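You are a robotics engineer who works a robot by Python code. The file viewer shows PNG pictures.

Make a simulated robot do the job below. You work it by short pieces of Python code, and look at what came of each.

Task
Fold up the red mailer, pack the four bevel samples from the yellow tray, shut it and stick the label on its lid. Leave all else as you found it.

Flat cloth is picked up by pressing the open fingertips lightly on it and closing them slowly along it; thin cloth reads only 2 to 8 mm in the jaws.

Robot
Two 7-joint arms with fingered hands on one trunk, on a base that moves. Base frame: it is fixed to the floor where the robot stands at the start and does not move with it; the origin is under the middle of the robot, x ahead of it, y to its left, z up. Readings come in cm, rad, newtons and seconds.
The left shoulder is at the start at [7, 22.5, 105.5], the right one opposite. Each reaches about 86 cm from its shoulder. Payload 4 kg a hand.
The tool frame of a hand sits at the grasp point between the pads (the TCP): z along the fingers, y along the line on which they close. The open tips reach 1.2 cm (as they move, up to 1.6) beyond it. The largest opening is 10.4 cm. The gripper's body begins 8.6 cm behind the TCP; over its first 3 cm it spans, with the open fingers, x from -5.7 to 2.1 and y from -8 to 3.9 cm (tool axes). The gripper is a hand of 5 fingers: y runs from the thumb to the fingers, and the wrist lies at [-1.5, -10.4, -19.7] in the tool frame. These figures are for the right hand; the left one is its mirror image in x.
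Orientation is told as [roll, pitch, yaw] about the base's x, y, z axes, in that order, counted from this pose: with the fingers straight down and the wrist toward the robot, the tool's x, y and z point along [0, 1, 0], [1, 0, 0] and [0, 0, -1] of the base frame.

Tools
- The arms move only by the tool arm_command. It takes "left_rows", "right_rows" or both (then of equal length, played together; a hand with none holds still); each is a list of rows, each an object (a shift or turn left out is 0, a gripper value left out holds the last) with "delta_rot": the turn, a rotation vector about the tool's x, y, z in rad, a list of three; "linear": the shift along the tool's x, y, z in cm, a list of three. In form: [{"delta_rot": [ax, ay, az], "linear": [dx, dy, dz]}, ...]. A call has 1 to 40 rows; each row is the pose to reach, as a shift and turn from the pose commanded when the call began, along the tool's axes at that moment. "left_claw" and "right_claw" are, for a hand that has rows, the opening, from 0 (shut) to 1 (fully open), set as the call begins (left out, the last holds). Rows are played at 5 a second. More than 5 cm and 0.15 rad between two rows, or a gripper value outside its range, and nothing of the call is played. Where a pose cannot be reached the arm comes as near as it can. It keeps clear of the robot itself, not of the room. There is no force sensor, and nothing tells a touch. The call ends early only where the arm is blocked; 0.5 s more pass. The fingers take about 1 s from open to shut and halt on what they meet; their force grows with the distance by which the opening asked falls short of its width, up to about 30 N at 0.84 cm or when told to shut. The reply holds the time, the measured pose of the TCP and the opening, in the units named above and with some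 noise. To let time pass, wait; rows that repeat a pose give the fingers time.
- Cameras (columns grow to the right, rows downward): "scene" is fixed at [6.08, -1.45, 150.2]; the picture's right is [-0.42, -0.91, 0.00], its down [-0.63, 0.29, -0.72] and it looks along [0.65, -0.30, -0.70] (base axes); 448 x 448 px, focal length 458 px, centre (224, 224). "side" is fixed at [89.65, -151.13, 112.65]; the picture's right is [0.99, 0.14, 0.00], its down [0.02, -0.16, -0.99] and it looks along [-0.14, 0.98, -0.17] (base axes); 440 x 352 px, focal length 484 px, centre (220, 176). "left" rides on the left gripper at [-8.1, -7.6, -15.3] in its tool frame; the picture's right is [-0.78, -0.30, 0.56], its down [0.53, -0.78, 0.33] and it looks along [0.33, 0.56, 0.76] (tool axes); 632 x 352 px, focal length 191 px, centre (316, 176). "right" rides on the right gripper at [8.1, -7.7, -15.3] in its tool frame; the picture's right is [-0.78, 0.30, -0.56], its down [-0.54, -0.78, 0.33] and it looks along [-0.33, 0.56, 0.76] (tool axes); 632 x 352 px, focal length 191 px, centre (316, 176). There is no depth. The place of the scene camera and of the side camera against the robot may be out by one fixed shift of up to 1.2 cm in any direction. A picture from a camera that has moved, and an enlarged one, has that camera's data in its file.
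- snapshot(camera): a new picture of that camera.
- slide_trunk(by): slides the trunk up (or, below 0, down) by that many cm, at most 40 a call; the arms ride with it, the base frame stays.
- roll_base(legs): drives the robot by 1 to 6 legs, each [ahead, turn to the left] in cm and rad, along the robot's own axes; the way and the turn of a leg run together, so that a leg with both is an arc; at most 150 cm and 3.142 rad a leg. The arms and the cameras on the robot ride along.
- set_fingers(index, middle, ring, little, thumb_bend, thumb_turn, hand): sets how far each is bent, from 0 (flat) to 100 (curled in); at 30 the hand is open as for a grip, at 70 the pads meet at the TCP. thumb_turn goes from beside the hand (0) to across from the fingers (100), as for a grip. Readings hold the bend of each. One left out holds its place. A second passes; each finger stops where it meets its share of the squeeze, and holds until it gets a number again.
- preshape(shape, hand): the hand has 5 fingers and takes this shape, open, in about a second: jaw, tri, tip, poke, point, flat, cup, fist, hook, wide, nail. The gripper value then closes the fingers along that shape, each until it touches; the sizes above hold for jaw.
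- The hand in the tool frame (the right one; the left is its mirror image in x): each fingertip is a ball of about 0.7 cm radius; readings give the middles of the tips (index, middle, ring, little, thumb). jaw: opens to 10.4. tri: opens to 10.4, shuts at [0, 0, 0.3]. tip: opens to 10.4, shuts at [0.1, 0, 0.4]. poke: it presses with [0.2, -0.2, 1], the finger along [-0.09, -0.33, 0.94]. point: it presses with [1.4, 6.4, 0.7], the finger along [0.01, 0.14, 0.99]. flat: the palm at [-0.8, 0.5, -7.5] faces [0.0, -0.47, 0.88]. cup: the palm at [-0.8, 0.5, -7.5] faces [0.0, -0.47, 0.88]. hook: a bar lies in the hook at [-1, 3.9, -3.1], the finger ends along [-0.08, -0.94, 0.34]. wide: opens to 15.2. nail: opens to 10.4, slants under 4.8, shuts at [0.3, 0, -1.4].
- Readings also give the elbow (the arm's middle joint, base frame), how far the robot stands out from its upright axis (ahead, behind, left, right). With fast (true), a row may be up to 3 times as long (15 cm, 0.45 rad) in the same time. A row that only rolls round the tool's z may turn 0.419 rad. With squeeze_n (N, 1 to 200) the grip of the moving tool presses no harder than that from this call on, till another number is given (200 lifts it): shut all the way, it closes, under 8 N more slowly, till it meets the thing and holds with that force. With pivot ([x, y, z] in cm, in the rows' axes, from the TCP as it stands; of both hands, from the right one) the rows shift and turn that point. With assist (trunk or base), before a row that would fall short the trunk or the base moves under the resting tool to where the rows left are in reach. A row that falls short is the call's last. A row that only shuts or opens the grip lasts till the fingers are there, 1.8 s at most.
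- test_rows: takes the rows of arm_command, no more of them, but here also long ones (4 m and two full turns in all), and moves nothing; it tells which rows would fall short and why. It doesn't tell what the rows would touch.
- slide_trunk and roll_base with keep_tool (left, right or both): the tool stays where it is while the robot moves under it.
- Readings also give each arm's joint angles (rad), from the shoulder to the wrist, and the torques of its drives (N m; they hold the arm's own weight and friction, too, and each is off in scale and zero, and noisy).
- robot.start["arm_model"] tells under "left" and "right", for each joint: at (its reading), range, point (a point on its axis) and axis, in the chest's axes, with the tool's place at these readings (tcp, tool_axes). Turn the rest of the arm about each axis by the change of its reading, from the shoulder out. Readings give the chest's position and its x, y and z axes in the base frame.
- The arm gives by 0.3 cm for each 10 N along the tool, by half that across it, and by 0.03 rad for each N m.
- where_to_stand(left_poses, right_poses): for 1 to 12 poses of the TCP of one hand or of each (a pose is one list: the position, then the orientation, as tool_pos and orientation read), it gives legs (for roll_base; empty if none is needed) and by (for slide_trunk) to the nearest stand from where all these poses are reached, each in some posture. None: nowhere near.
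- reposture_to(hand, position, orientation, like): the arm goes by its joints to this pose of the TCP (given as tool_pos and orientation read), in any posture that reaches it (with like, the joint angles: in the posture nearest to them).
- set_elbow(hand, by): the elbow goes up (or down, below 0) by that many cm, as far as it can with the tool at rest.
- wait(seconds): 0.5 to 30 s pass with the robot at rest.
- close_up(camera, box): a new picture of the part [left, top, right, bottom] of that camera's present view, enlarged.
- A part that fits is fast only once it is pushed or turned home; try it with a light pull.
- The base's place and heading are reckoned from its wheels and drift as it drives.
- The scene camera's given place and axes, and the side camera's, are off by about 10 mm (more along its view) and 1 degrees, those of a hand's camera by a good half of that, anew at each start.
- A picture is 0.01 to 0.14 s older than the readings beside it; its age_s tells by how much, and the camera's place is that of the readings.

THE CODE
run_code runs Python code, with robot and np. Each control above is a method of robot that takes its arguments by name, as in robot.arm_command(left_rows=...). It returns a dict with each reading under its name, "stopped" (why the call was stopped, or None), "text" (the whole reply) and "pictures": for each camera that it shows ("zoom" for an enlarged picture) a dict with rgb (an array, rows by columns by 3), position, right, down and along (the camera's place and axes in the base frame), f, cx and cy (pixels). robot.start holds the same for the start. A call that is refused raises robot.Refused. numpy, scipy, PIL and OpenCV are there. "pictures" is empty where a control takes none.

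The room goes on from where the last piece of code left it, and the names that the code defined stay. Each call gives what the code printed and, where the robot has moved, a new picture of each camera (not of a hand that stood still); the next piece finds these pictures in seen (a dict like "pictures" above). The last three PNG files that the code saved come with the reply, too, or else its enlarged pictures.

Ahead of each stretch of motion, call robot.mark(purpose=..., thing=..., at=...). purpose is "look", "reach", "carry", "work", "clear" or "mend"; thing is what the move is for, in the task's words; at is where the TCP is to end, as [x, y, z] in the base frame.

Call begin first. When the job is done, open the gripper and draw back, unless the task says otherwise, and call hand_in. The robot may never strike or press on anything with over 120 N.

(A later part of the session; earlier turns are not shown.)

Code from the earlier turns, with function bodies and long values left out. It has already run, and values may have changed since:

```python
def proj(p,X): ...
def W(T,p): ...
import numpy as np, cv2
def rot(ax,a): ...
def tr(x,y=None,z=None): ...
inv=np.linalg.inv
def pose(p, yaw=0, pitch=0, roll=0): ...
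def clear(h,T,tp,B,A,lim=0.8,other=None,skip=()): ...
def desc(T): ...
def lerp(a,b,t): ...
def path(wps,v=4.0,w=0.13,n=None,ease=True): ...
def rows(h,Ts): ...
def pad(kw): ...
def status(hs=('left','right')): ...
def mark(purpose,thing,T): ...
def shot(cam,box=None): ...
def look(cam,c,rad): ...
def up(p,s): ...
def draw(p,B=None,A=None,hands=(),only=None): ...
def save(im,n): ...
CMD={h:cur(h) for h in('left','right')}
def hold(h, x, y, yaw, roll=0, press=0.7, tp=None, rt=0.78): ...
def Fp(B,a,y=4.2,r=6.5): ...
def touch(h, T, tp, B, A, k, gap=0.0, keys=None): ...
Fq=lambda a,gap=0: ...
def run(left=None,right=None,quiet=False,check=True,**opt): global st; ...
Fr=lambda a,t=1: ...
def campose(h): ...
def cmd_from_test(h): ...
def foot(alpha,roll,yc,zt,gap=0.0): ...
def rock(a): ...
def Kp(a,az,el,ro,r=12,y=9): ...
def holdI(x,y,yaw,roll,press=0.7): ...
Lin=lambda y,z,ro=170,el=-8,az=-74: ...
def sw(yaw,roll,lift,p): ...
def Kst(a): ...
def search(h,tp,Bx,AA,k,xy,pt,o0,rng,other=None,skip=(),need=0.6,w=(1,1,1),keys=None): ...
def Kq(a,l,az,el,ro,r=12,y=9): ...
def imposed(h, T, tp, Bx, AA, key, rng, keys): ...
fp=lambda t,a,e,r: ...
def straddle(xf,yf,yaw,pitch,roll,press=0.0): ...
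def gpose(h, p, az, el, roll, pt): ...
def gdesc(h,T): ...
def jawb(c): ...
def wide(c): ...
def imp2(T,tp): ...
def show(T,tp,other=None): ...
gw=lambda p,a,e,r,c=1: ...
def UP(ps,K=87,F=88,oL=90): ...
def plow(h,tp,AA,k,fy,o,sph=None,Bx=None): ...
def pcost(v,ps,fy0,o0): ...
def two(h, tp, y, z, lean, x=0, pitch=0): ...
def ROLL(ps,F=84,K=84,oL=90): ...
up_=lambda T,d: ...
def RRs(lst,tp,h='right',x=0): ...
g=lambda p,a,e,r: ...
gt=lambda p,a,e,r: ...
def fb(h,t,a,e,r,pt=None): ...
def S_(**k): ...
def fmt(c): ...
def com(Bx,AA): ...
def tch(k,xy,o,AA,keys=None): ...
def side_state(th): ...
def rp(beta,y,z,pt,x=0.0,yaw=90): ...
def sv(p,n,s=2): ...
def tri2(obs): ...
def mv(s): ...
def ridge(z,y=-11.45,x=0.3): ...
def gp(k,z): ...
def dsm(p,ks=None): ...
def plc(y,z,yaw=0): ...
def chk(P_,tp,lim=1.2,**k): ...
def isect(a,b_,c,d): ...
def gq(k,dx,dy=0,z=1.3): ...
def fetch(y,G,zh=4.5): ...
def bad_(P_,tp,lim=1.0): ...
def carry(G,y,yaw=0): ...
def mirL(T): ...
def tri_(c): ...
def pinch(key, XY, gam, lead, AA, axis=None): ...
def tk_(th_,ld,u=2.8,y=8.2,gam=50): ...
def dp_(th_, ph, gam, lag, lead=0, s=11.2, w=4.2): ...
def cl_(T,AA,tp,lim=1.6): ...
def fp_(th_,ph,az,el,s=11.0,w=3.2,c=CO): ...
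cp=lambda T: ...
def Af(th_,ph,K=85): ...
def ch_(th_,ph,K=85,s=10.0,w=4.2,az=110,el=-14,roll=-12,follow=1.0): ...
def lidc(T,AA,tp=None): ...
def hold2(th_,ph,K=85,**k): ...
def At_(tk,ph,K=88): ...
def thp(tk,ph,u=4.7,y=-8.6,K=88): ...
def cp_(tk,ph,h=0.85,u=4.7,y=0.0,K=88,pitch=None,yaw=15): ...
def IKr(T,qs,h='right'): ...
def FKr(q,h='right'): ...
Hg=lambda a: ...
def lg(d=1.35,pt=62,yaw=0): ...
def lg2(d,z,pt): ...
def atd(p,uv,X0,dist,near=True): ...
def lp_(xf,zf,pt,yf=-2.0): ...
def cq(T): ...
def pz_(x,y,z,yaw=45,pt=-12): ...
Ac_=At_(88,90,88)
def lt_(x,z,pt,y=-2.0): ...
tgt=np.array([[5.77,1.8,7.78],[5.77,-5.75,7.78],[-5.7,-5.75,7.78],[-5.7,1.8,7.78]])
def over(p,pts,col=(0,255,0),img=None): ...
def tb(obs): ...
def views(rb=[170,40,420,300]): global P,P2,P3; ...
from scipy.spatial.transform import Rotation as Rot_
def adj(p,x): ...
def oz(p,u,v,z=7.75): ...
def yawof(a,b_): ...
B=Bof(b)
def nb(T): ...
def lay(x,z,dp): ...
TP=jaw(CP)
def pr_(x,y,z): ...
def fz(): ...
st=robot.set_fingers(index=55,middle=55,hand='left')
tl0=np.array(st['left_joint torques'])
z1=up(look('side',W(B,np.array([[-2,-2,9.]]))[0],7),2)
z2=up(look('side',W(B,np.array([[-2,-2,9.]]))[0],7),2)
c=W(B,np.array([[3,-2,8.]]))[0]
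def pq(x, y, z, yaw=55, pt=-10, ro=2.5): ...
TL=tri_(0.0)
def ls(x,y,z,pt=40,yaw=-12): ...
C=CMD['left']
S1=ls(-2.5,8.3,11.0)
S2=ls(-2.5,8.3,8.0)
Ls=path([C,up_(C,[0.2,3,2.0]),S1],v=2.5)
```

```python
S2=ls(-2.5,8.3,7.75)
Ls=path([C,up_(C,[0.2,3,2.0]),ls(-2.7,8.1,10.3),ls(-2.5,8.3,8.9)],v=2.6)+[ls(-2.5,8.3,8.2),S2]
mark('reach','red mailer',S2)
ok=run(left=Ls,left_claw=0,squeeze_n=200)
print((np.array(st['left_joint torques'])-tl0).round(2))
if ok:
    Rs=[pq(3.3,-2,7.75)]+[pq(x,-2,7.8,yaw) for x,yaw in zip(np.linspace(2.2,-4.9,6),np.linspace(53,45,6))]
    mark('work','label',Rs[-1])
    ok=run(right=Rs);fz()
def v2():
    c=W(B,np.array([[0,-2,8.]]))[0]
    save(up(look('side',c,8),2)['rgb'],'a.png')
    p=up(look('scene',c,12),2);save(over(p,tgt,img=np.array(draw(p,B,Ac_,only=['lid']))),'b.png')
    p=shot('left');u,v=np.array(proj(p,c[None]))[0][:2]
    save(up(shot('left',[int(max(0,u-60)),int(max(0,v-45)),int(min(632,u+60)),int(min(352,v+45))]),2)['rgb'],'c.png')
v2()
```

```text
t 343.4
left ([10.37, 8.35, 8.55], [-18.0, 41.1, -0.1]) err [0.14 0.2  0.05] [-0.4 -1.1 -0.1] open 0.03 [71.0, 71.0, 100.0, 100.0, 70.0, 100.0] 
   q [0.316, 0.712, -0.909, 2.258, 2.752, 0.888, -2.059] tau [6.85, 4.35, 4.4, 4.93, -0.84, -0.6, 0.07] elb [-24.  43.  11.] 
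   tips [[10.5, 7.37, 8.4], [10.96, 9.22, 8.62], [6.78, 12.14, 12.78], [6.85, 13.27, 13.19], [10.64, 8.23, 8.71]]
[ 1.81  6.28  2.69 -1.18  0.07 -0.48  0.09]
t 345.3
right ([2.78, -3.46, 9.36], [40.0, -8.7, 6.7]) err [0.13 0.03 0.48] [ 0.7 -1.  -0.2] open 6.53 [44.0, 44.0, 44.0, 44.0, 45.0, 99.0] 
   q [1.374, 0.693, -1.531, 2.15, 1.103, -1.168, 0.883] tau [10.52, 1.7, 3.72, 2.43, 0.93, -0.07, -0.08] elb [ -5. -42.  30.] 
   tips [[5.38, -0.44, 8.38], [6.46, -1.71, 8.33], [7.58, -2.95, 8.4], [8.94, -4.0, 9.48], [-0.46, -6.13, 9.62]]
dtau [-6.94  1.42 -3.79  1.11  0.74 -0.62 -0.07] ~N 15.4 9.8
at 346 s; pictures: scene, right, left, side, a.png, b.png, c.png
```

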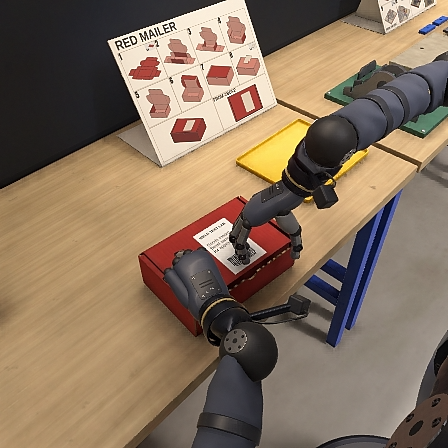

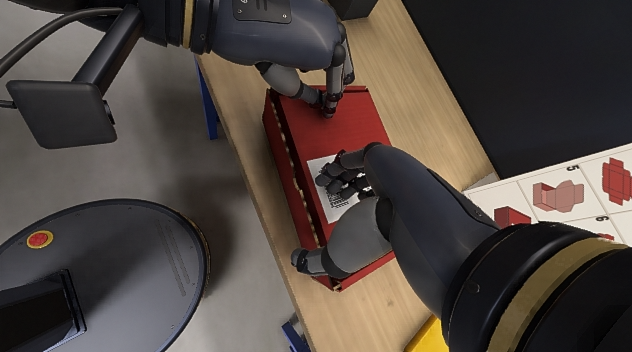

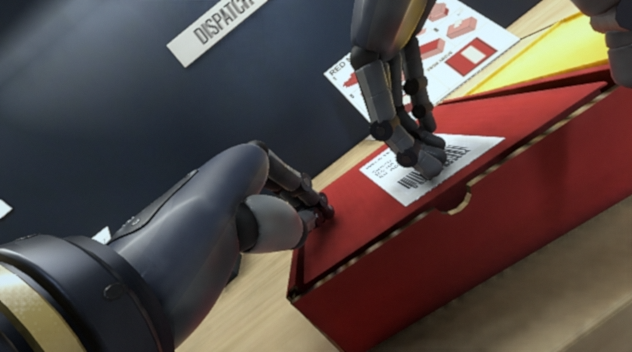

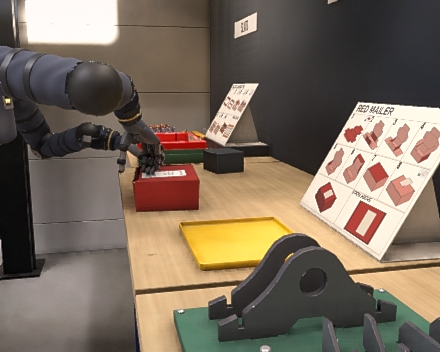

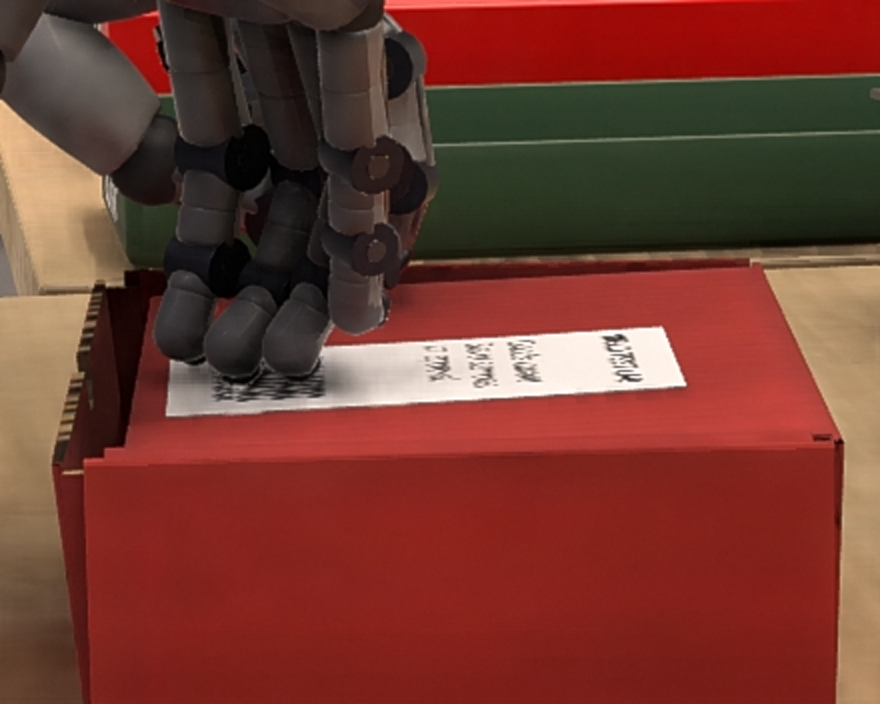

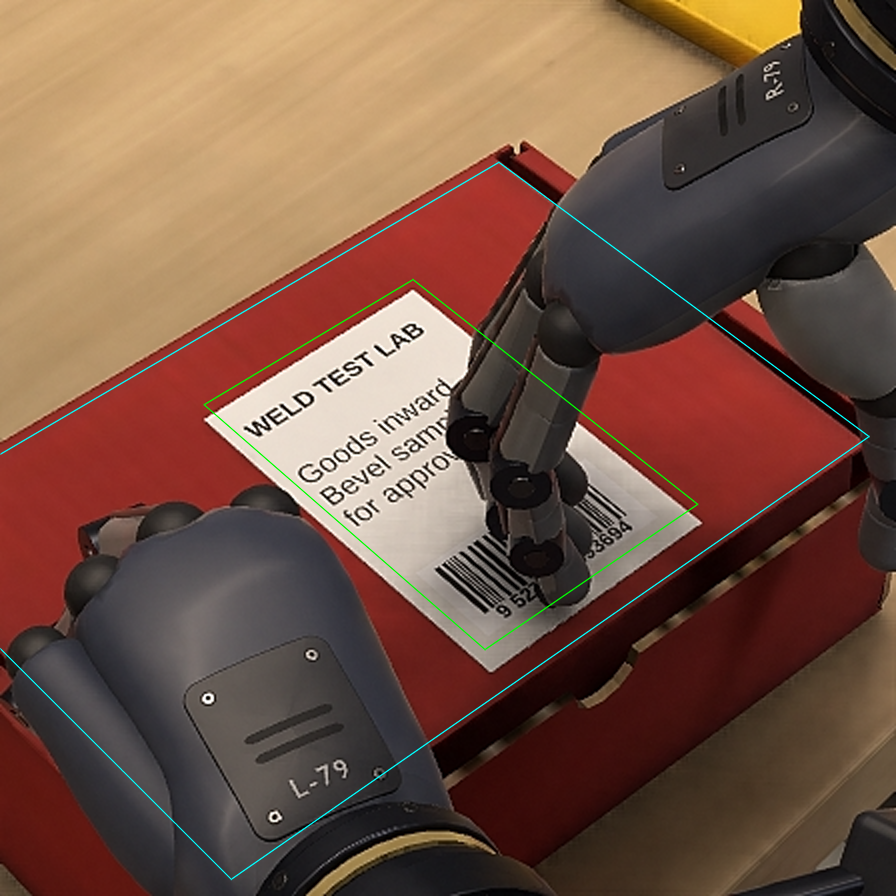

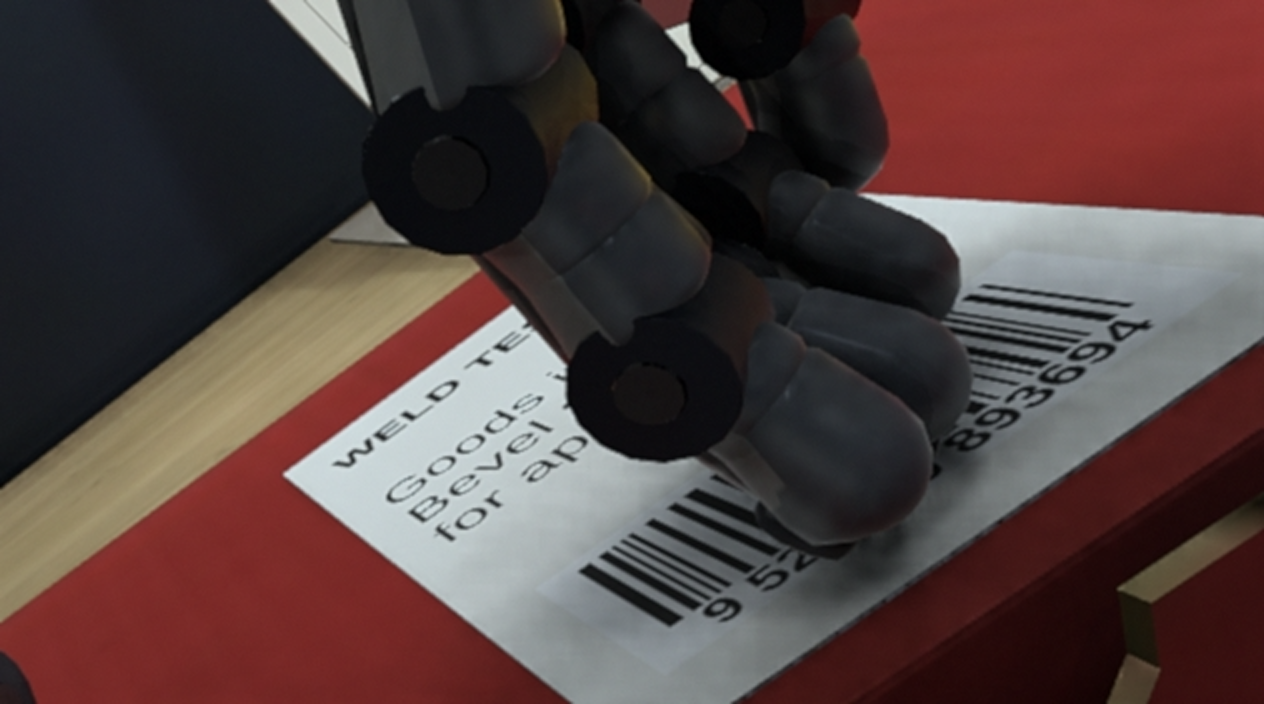

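```python
CL=CMD['left'];CR=CMD['right']
LF=pose([6,25,22],-15,45,0);RF=pose([3,-21,23],35,-5,0)
L1=[up_(CL,d) for d in([0,0,1.2],[0,0.3,3.2],[-0.3,1.5,5.6],[-0.6,3,7])]
R1_=[up_(CR,d) for d in([0,0,1.2],[0,-0.3,3.2],[0,-1.6,5.6],[0.1,-3.2,7])]
L2=path([L1[-1],LF],v=3.5);R2_=path([R1_[-1],RF],v=3.5)
kw=pad({'left':L1+L2,'right':R1_+R2_})
print(robot.test_rows(left_rows=rows('left',kw['left']),right_rows=rows('right',kw['right']))['text'])
mark('clear','red mailer',R1_[-1])
ok=run(left=L1,right=R1_)
v2()
```

```text
left hand would fall short: row 7, 8, 9, 10 (row 7: joint 4 at its end (1 is at the shoulder); short by 0.9 cm and 0.0 rad; the last pose is in reach with the trunk moved by 5.0 cm; with assist the robot looks for a place from which the rows are in reach)
left fingertips at the last pose, as now bent (base frame): [[43.3, -3.4, 103.8], [43.0, -1.5, 104.0], [37.5, -0.6, 108.2], [37.0, 0.5, 108.5], [43.0, -2.5, 104.1]]
right fingertips at the last pose, as now bent (base frame): [[58.8, -42.9, 104.3], [60.2, -43.8, 104.4], [61.6, -44.7, 104.7], [63.1, -45.3, 106.0], [54.8, -50.1, 105.1]]
t 350.7
left ([9.69, 11.3, 15.62], [-18.2, 41.1, -0.1]) err [-0.26  0.11  0.12] [-0.4 -1.1 -0.2] open 0.03 [71.0, 71.0, 100.0, 100.0, 70.0, 100.0] 
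   q [1.192, 1.007, -1.667, 2.428, 2.868, 1.105, -1.548] tau [9.1, 3.04, 5.36, 2.95, -1.03, 0.07, -0.03] elb [-16.  49.  28.] 
   tips [[9.63, 10.4, 15.44], [10.36, 12.02, 15.69], [6.02, 15.1, 20.28], [6.14, 16.41, 20.59], [9.99, 11.19, 16.0]]
right ([2.49, -6.77, 15.9], [40.3, -9.9, 7.2]) err [ 0.08 -0.09  0.02] [0.2 0.2 0. ] open 6.56 [44.0, 44.0, 44.0, 44.0, 45.0, 99.0] 
   q [1.489, 0.799, -1.426, 2.201, 1.333, -1.25, 0.796] tau [13.81, 1.57, 6.84, 0.95, -0.05, 0.54, -0.07] elb [ -6. -44.  34.] 
   tips [[5.05, -3.75, 14.84], [6.17, -4.97, 14.69], [7.27, -6.25, 14.83], [8.65, -7.29, 15.89], [-0.74, -9.46, 16.24]]
at 352 s; pictures: scene, right, left, side, a.png, b.png, c.png
```

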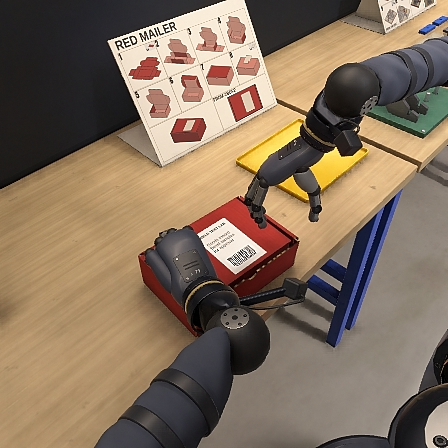

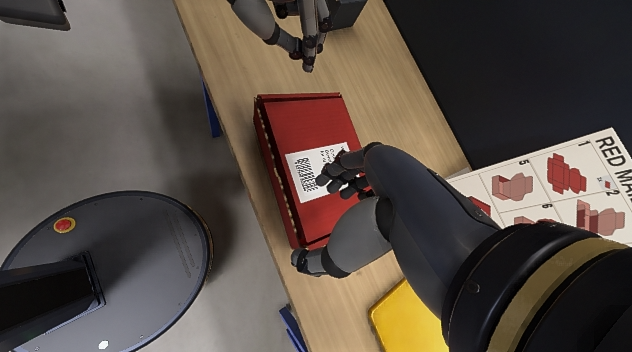

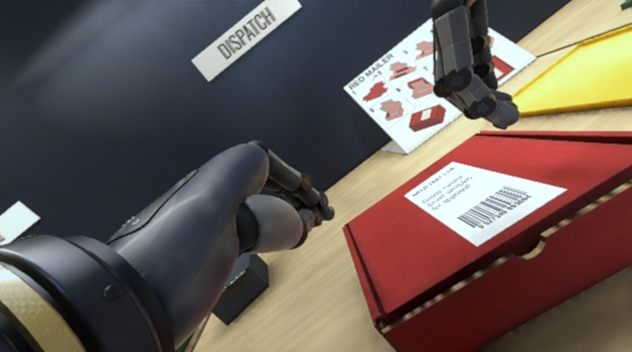

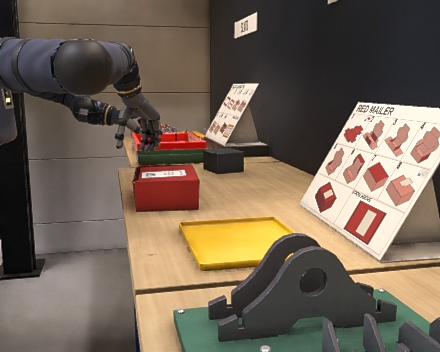

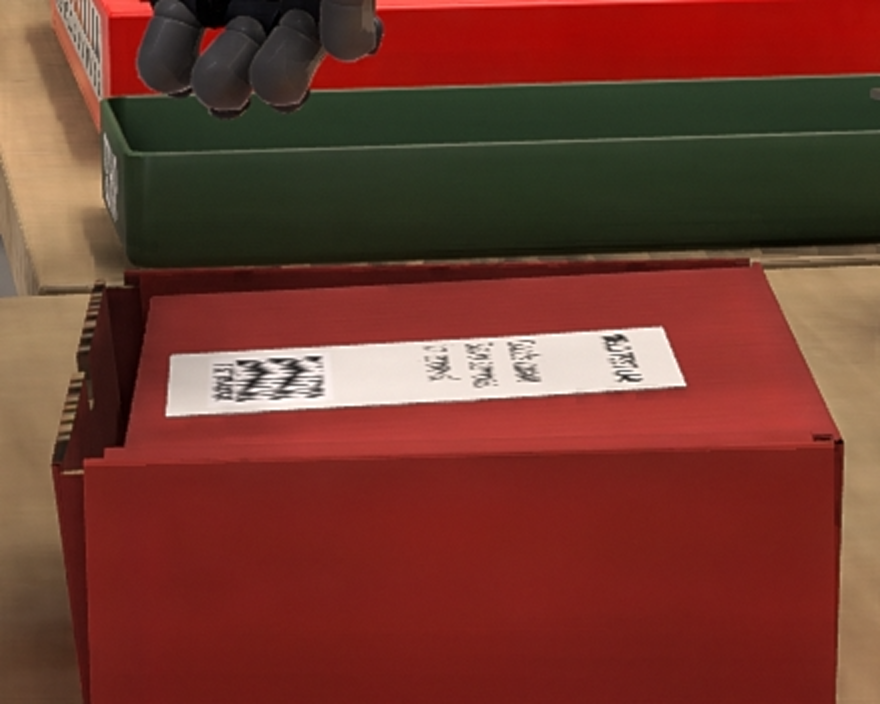

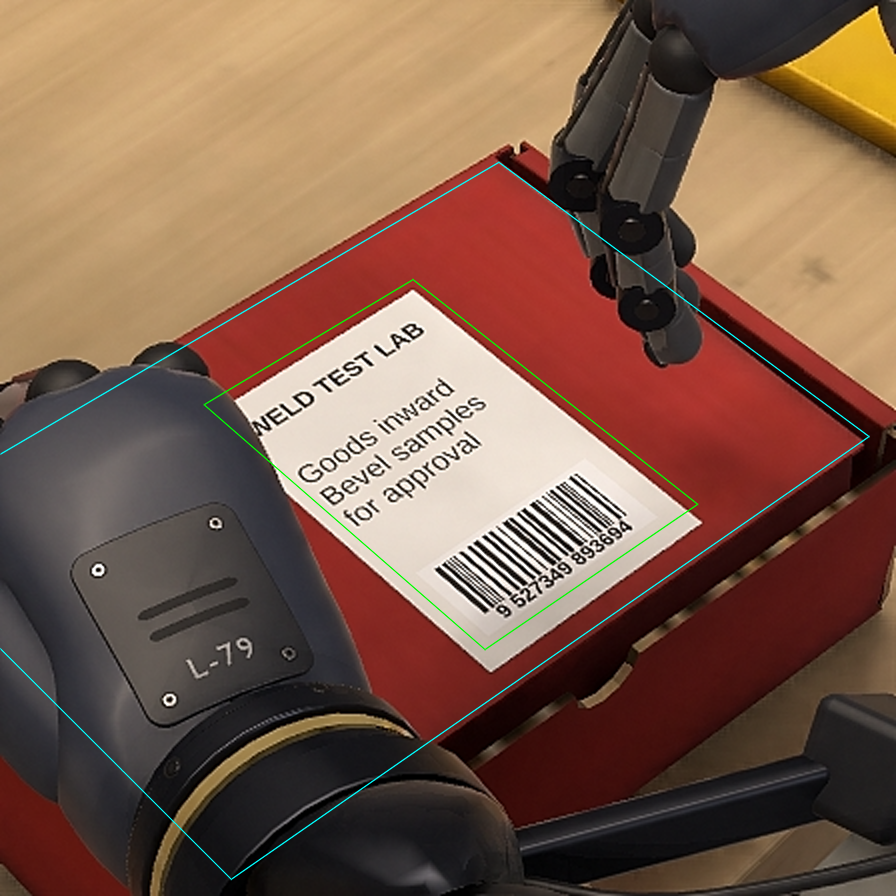

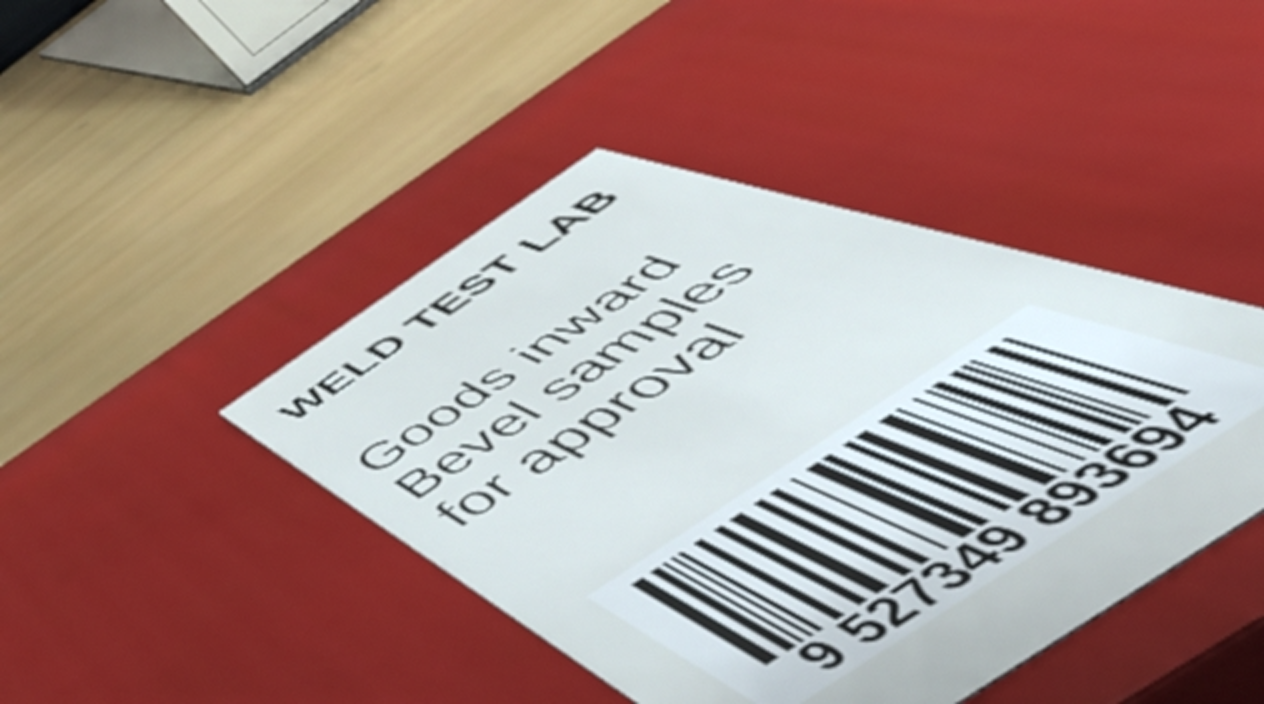

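```python
LF=pose([11,30,20],-15,42,0)
L2=path([CMD['left'],LF],v=3.5);R2_=path([CMD['right'],RF],n=len(L2))
mark('clear','red mailer',RF)
ok=run(left=L2,right=R2_,left_claw=1.0,right_claw=1.0)
c=W(B,np.array([[0,0,5.]]))[0]
fs=up(look('scene',c,17),2);save(fs['rgb'],'a.png')
fd=up(look('side',c,11),2);save(fd['rgb'],'b.png')
p=shot('left');u,v=np.array(proj(p,c[None]))[0][:2];print(u,v)
save(up(shot('left',[int(max(0,u-90)),int(max(0,v-65)),int(min(632,u+90)),int(min(352,v+65))]),2)['rgb'],'c.png')
```

```text
t 353.6
left ([10.75, 30.1, 20.11], [-15.0, 43.1, 0.1]) err [-0.25  0.1   0.11] [-0.2 -1.1  0. ] open 10.23 [31.0, 30.0, 95.0, 96.0, 30.0, 97.0] 
   q [1.25, 1.616, -1.58, 2.327, 2.805, 0.449, -1.358] tau [4.95, 3.65, 5.95, 1.55, -0.43, 0.36, -0.04] elb [-33.  55.  36.] 
   tips [[14.86, 28.08, 23.91], [15.32, 29.6, 23.8], [7.24, 33.64, 23.7], [6.97, 34.79, 24.08], [6.71, 31.16, 15.94]]
right ([2.99, -21.05, 22.97], [35.0, -4.6, -0.2]) err [-0.01 -0.05 -0.03] [ 0.1 -0.4  0. ] open 9.88 [30.0, 30.0, 30.0, 30.0, 33.0, 97.0] 
   q [1.573, 1.248, -1.265, 2.297, 1.515, -1.299, 0.49] tau [11.02, 0.35, 6.18, -0.24, -0.18, 0.54, 0.04] elb [-19. -53.  36.] 
   tips [[7.37, -17.24, 22.16], [8.41, -18.57, 22.05], [9.39, -19.79, 22.43], [10.24, -21.2, 24.33], [-1.81, -24.42, 23.19]]
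652.215951256788 151.44469213003987
at 354 s; pictures: scene, right, left, side, a.png, b.png, c.png
```

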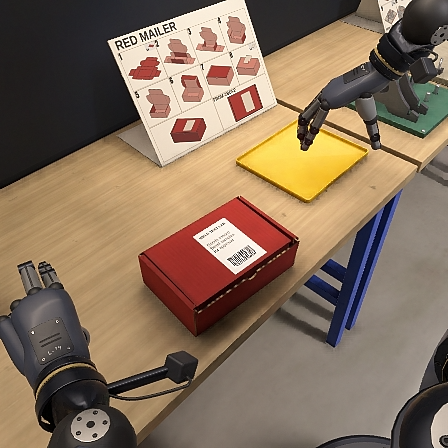

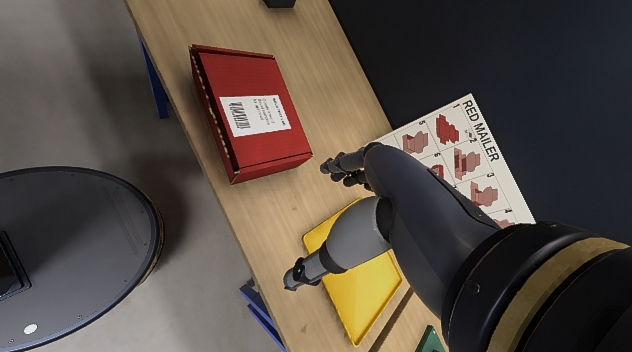

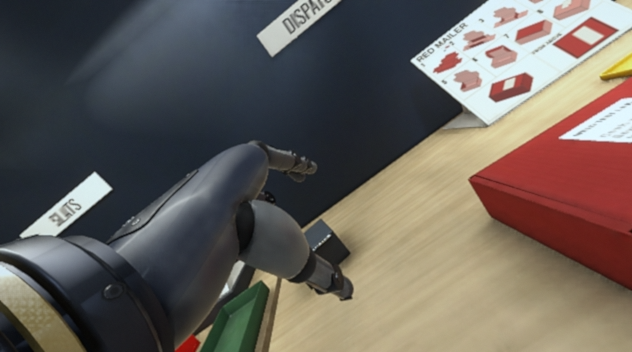

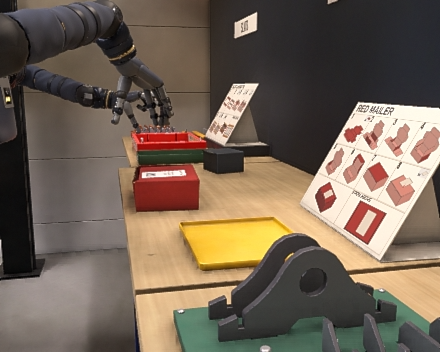

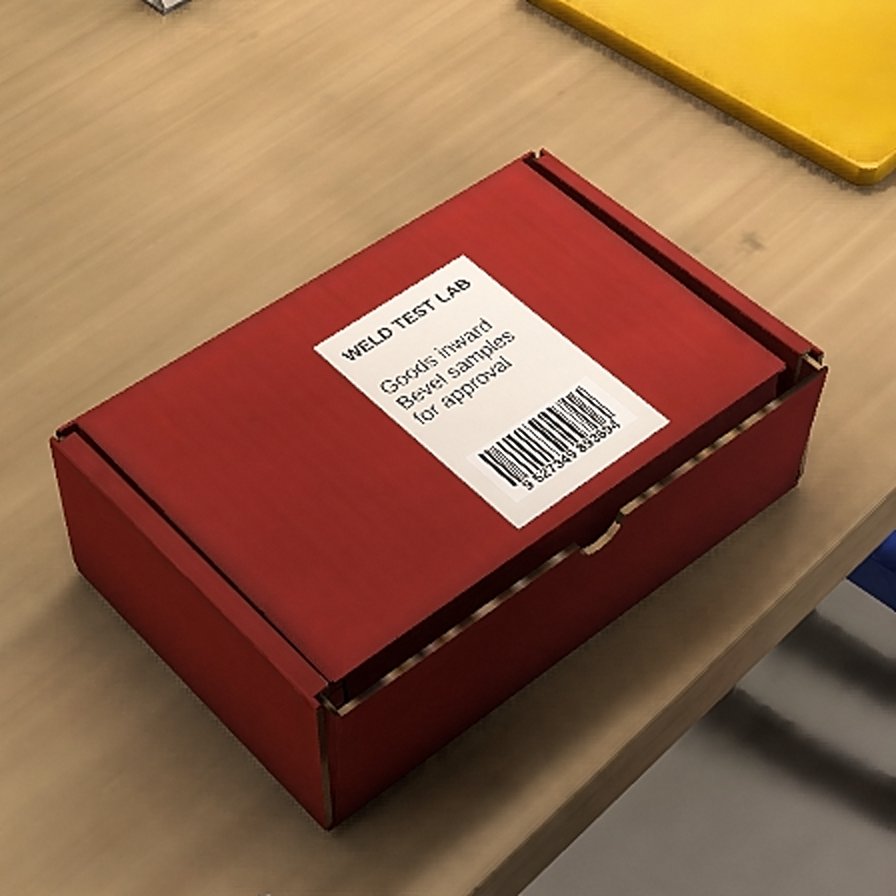

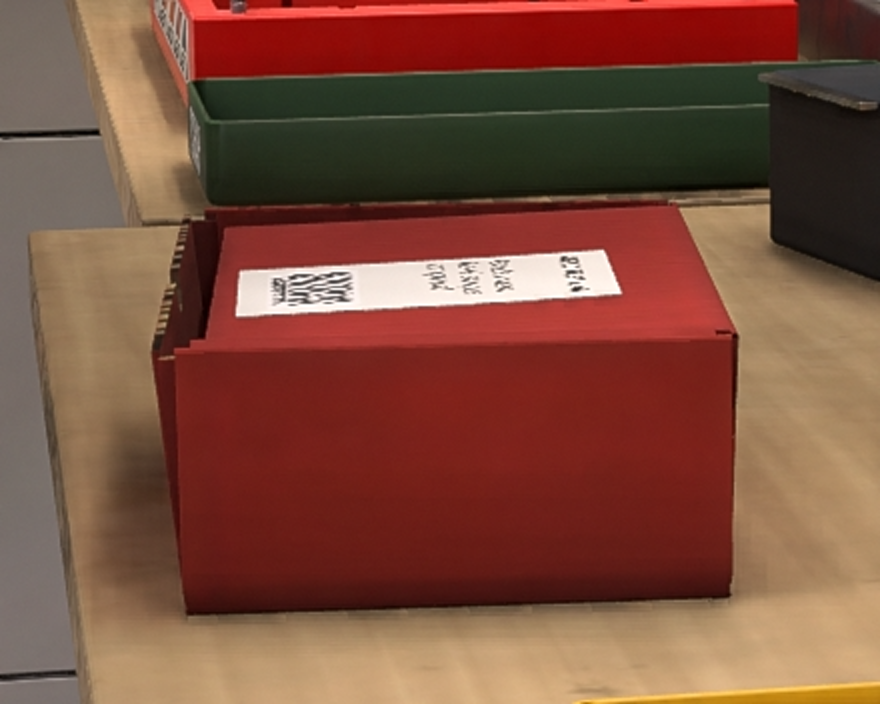

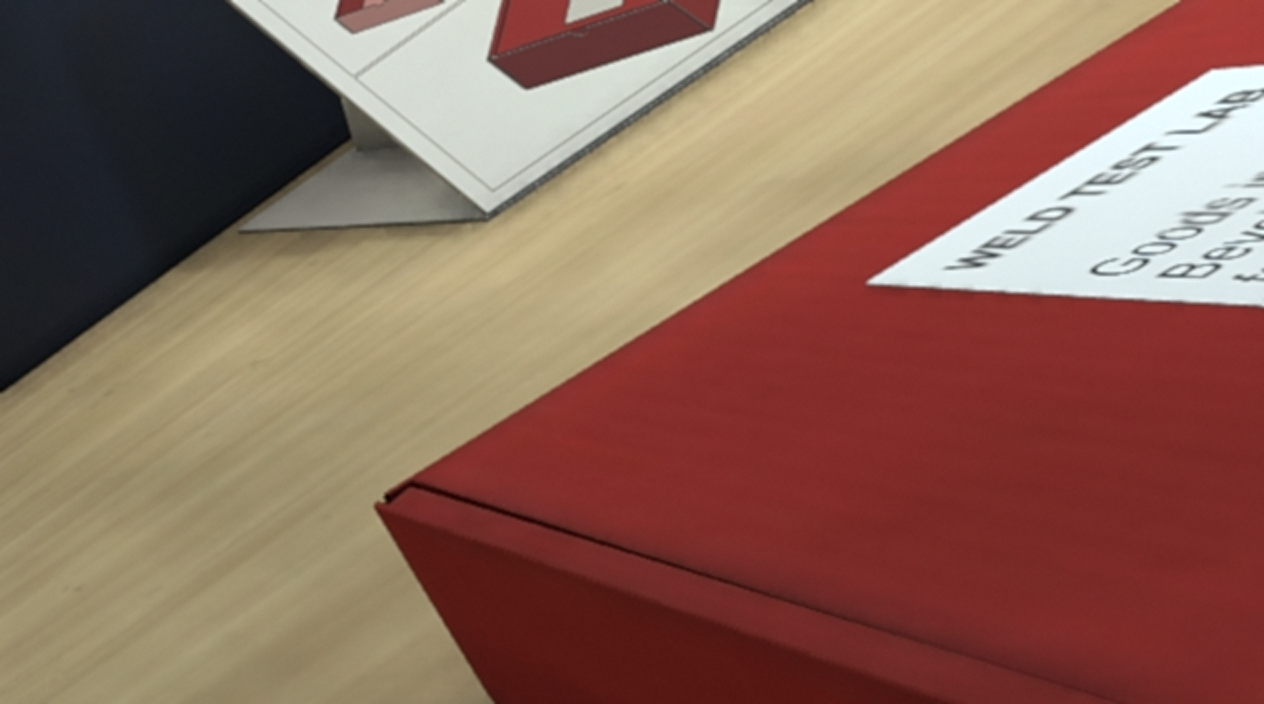

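```python
q=np.array([W(inv(B),np.array([oz(fs,u,v,z)]))[0] for u,v,z in((314,347,7.75),(464,254,7.75),(670,422,7.45),(518,527,7.45))])
print(q.round(2),q.mean(0).round(2),'yaw',round(np.degrees(np.arctan2(*(q[0]+q[1]-q[2]-q[3])[[1,0]])),1))
print('front wall lean',round(np.degrees(np.arctan2(185-153,610-357)-np.arctan2(187-175,612-352)),1))
```

```text
[[ 5.35  2.08  7.75]
 [ 5.47 -5.56  7.75]
 [-6.07 -5.59  7.45]
 [-6.09  1.96  7.45]] [-0.34 -1.78  7.6 ] yaw 0.4
front wall lean 4.6
at 354 s; pictures: none, as the robot has not moved
```

Request:
hand_in()

```text
Handed in.
```

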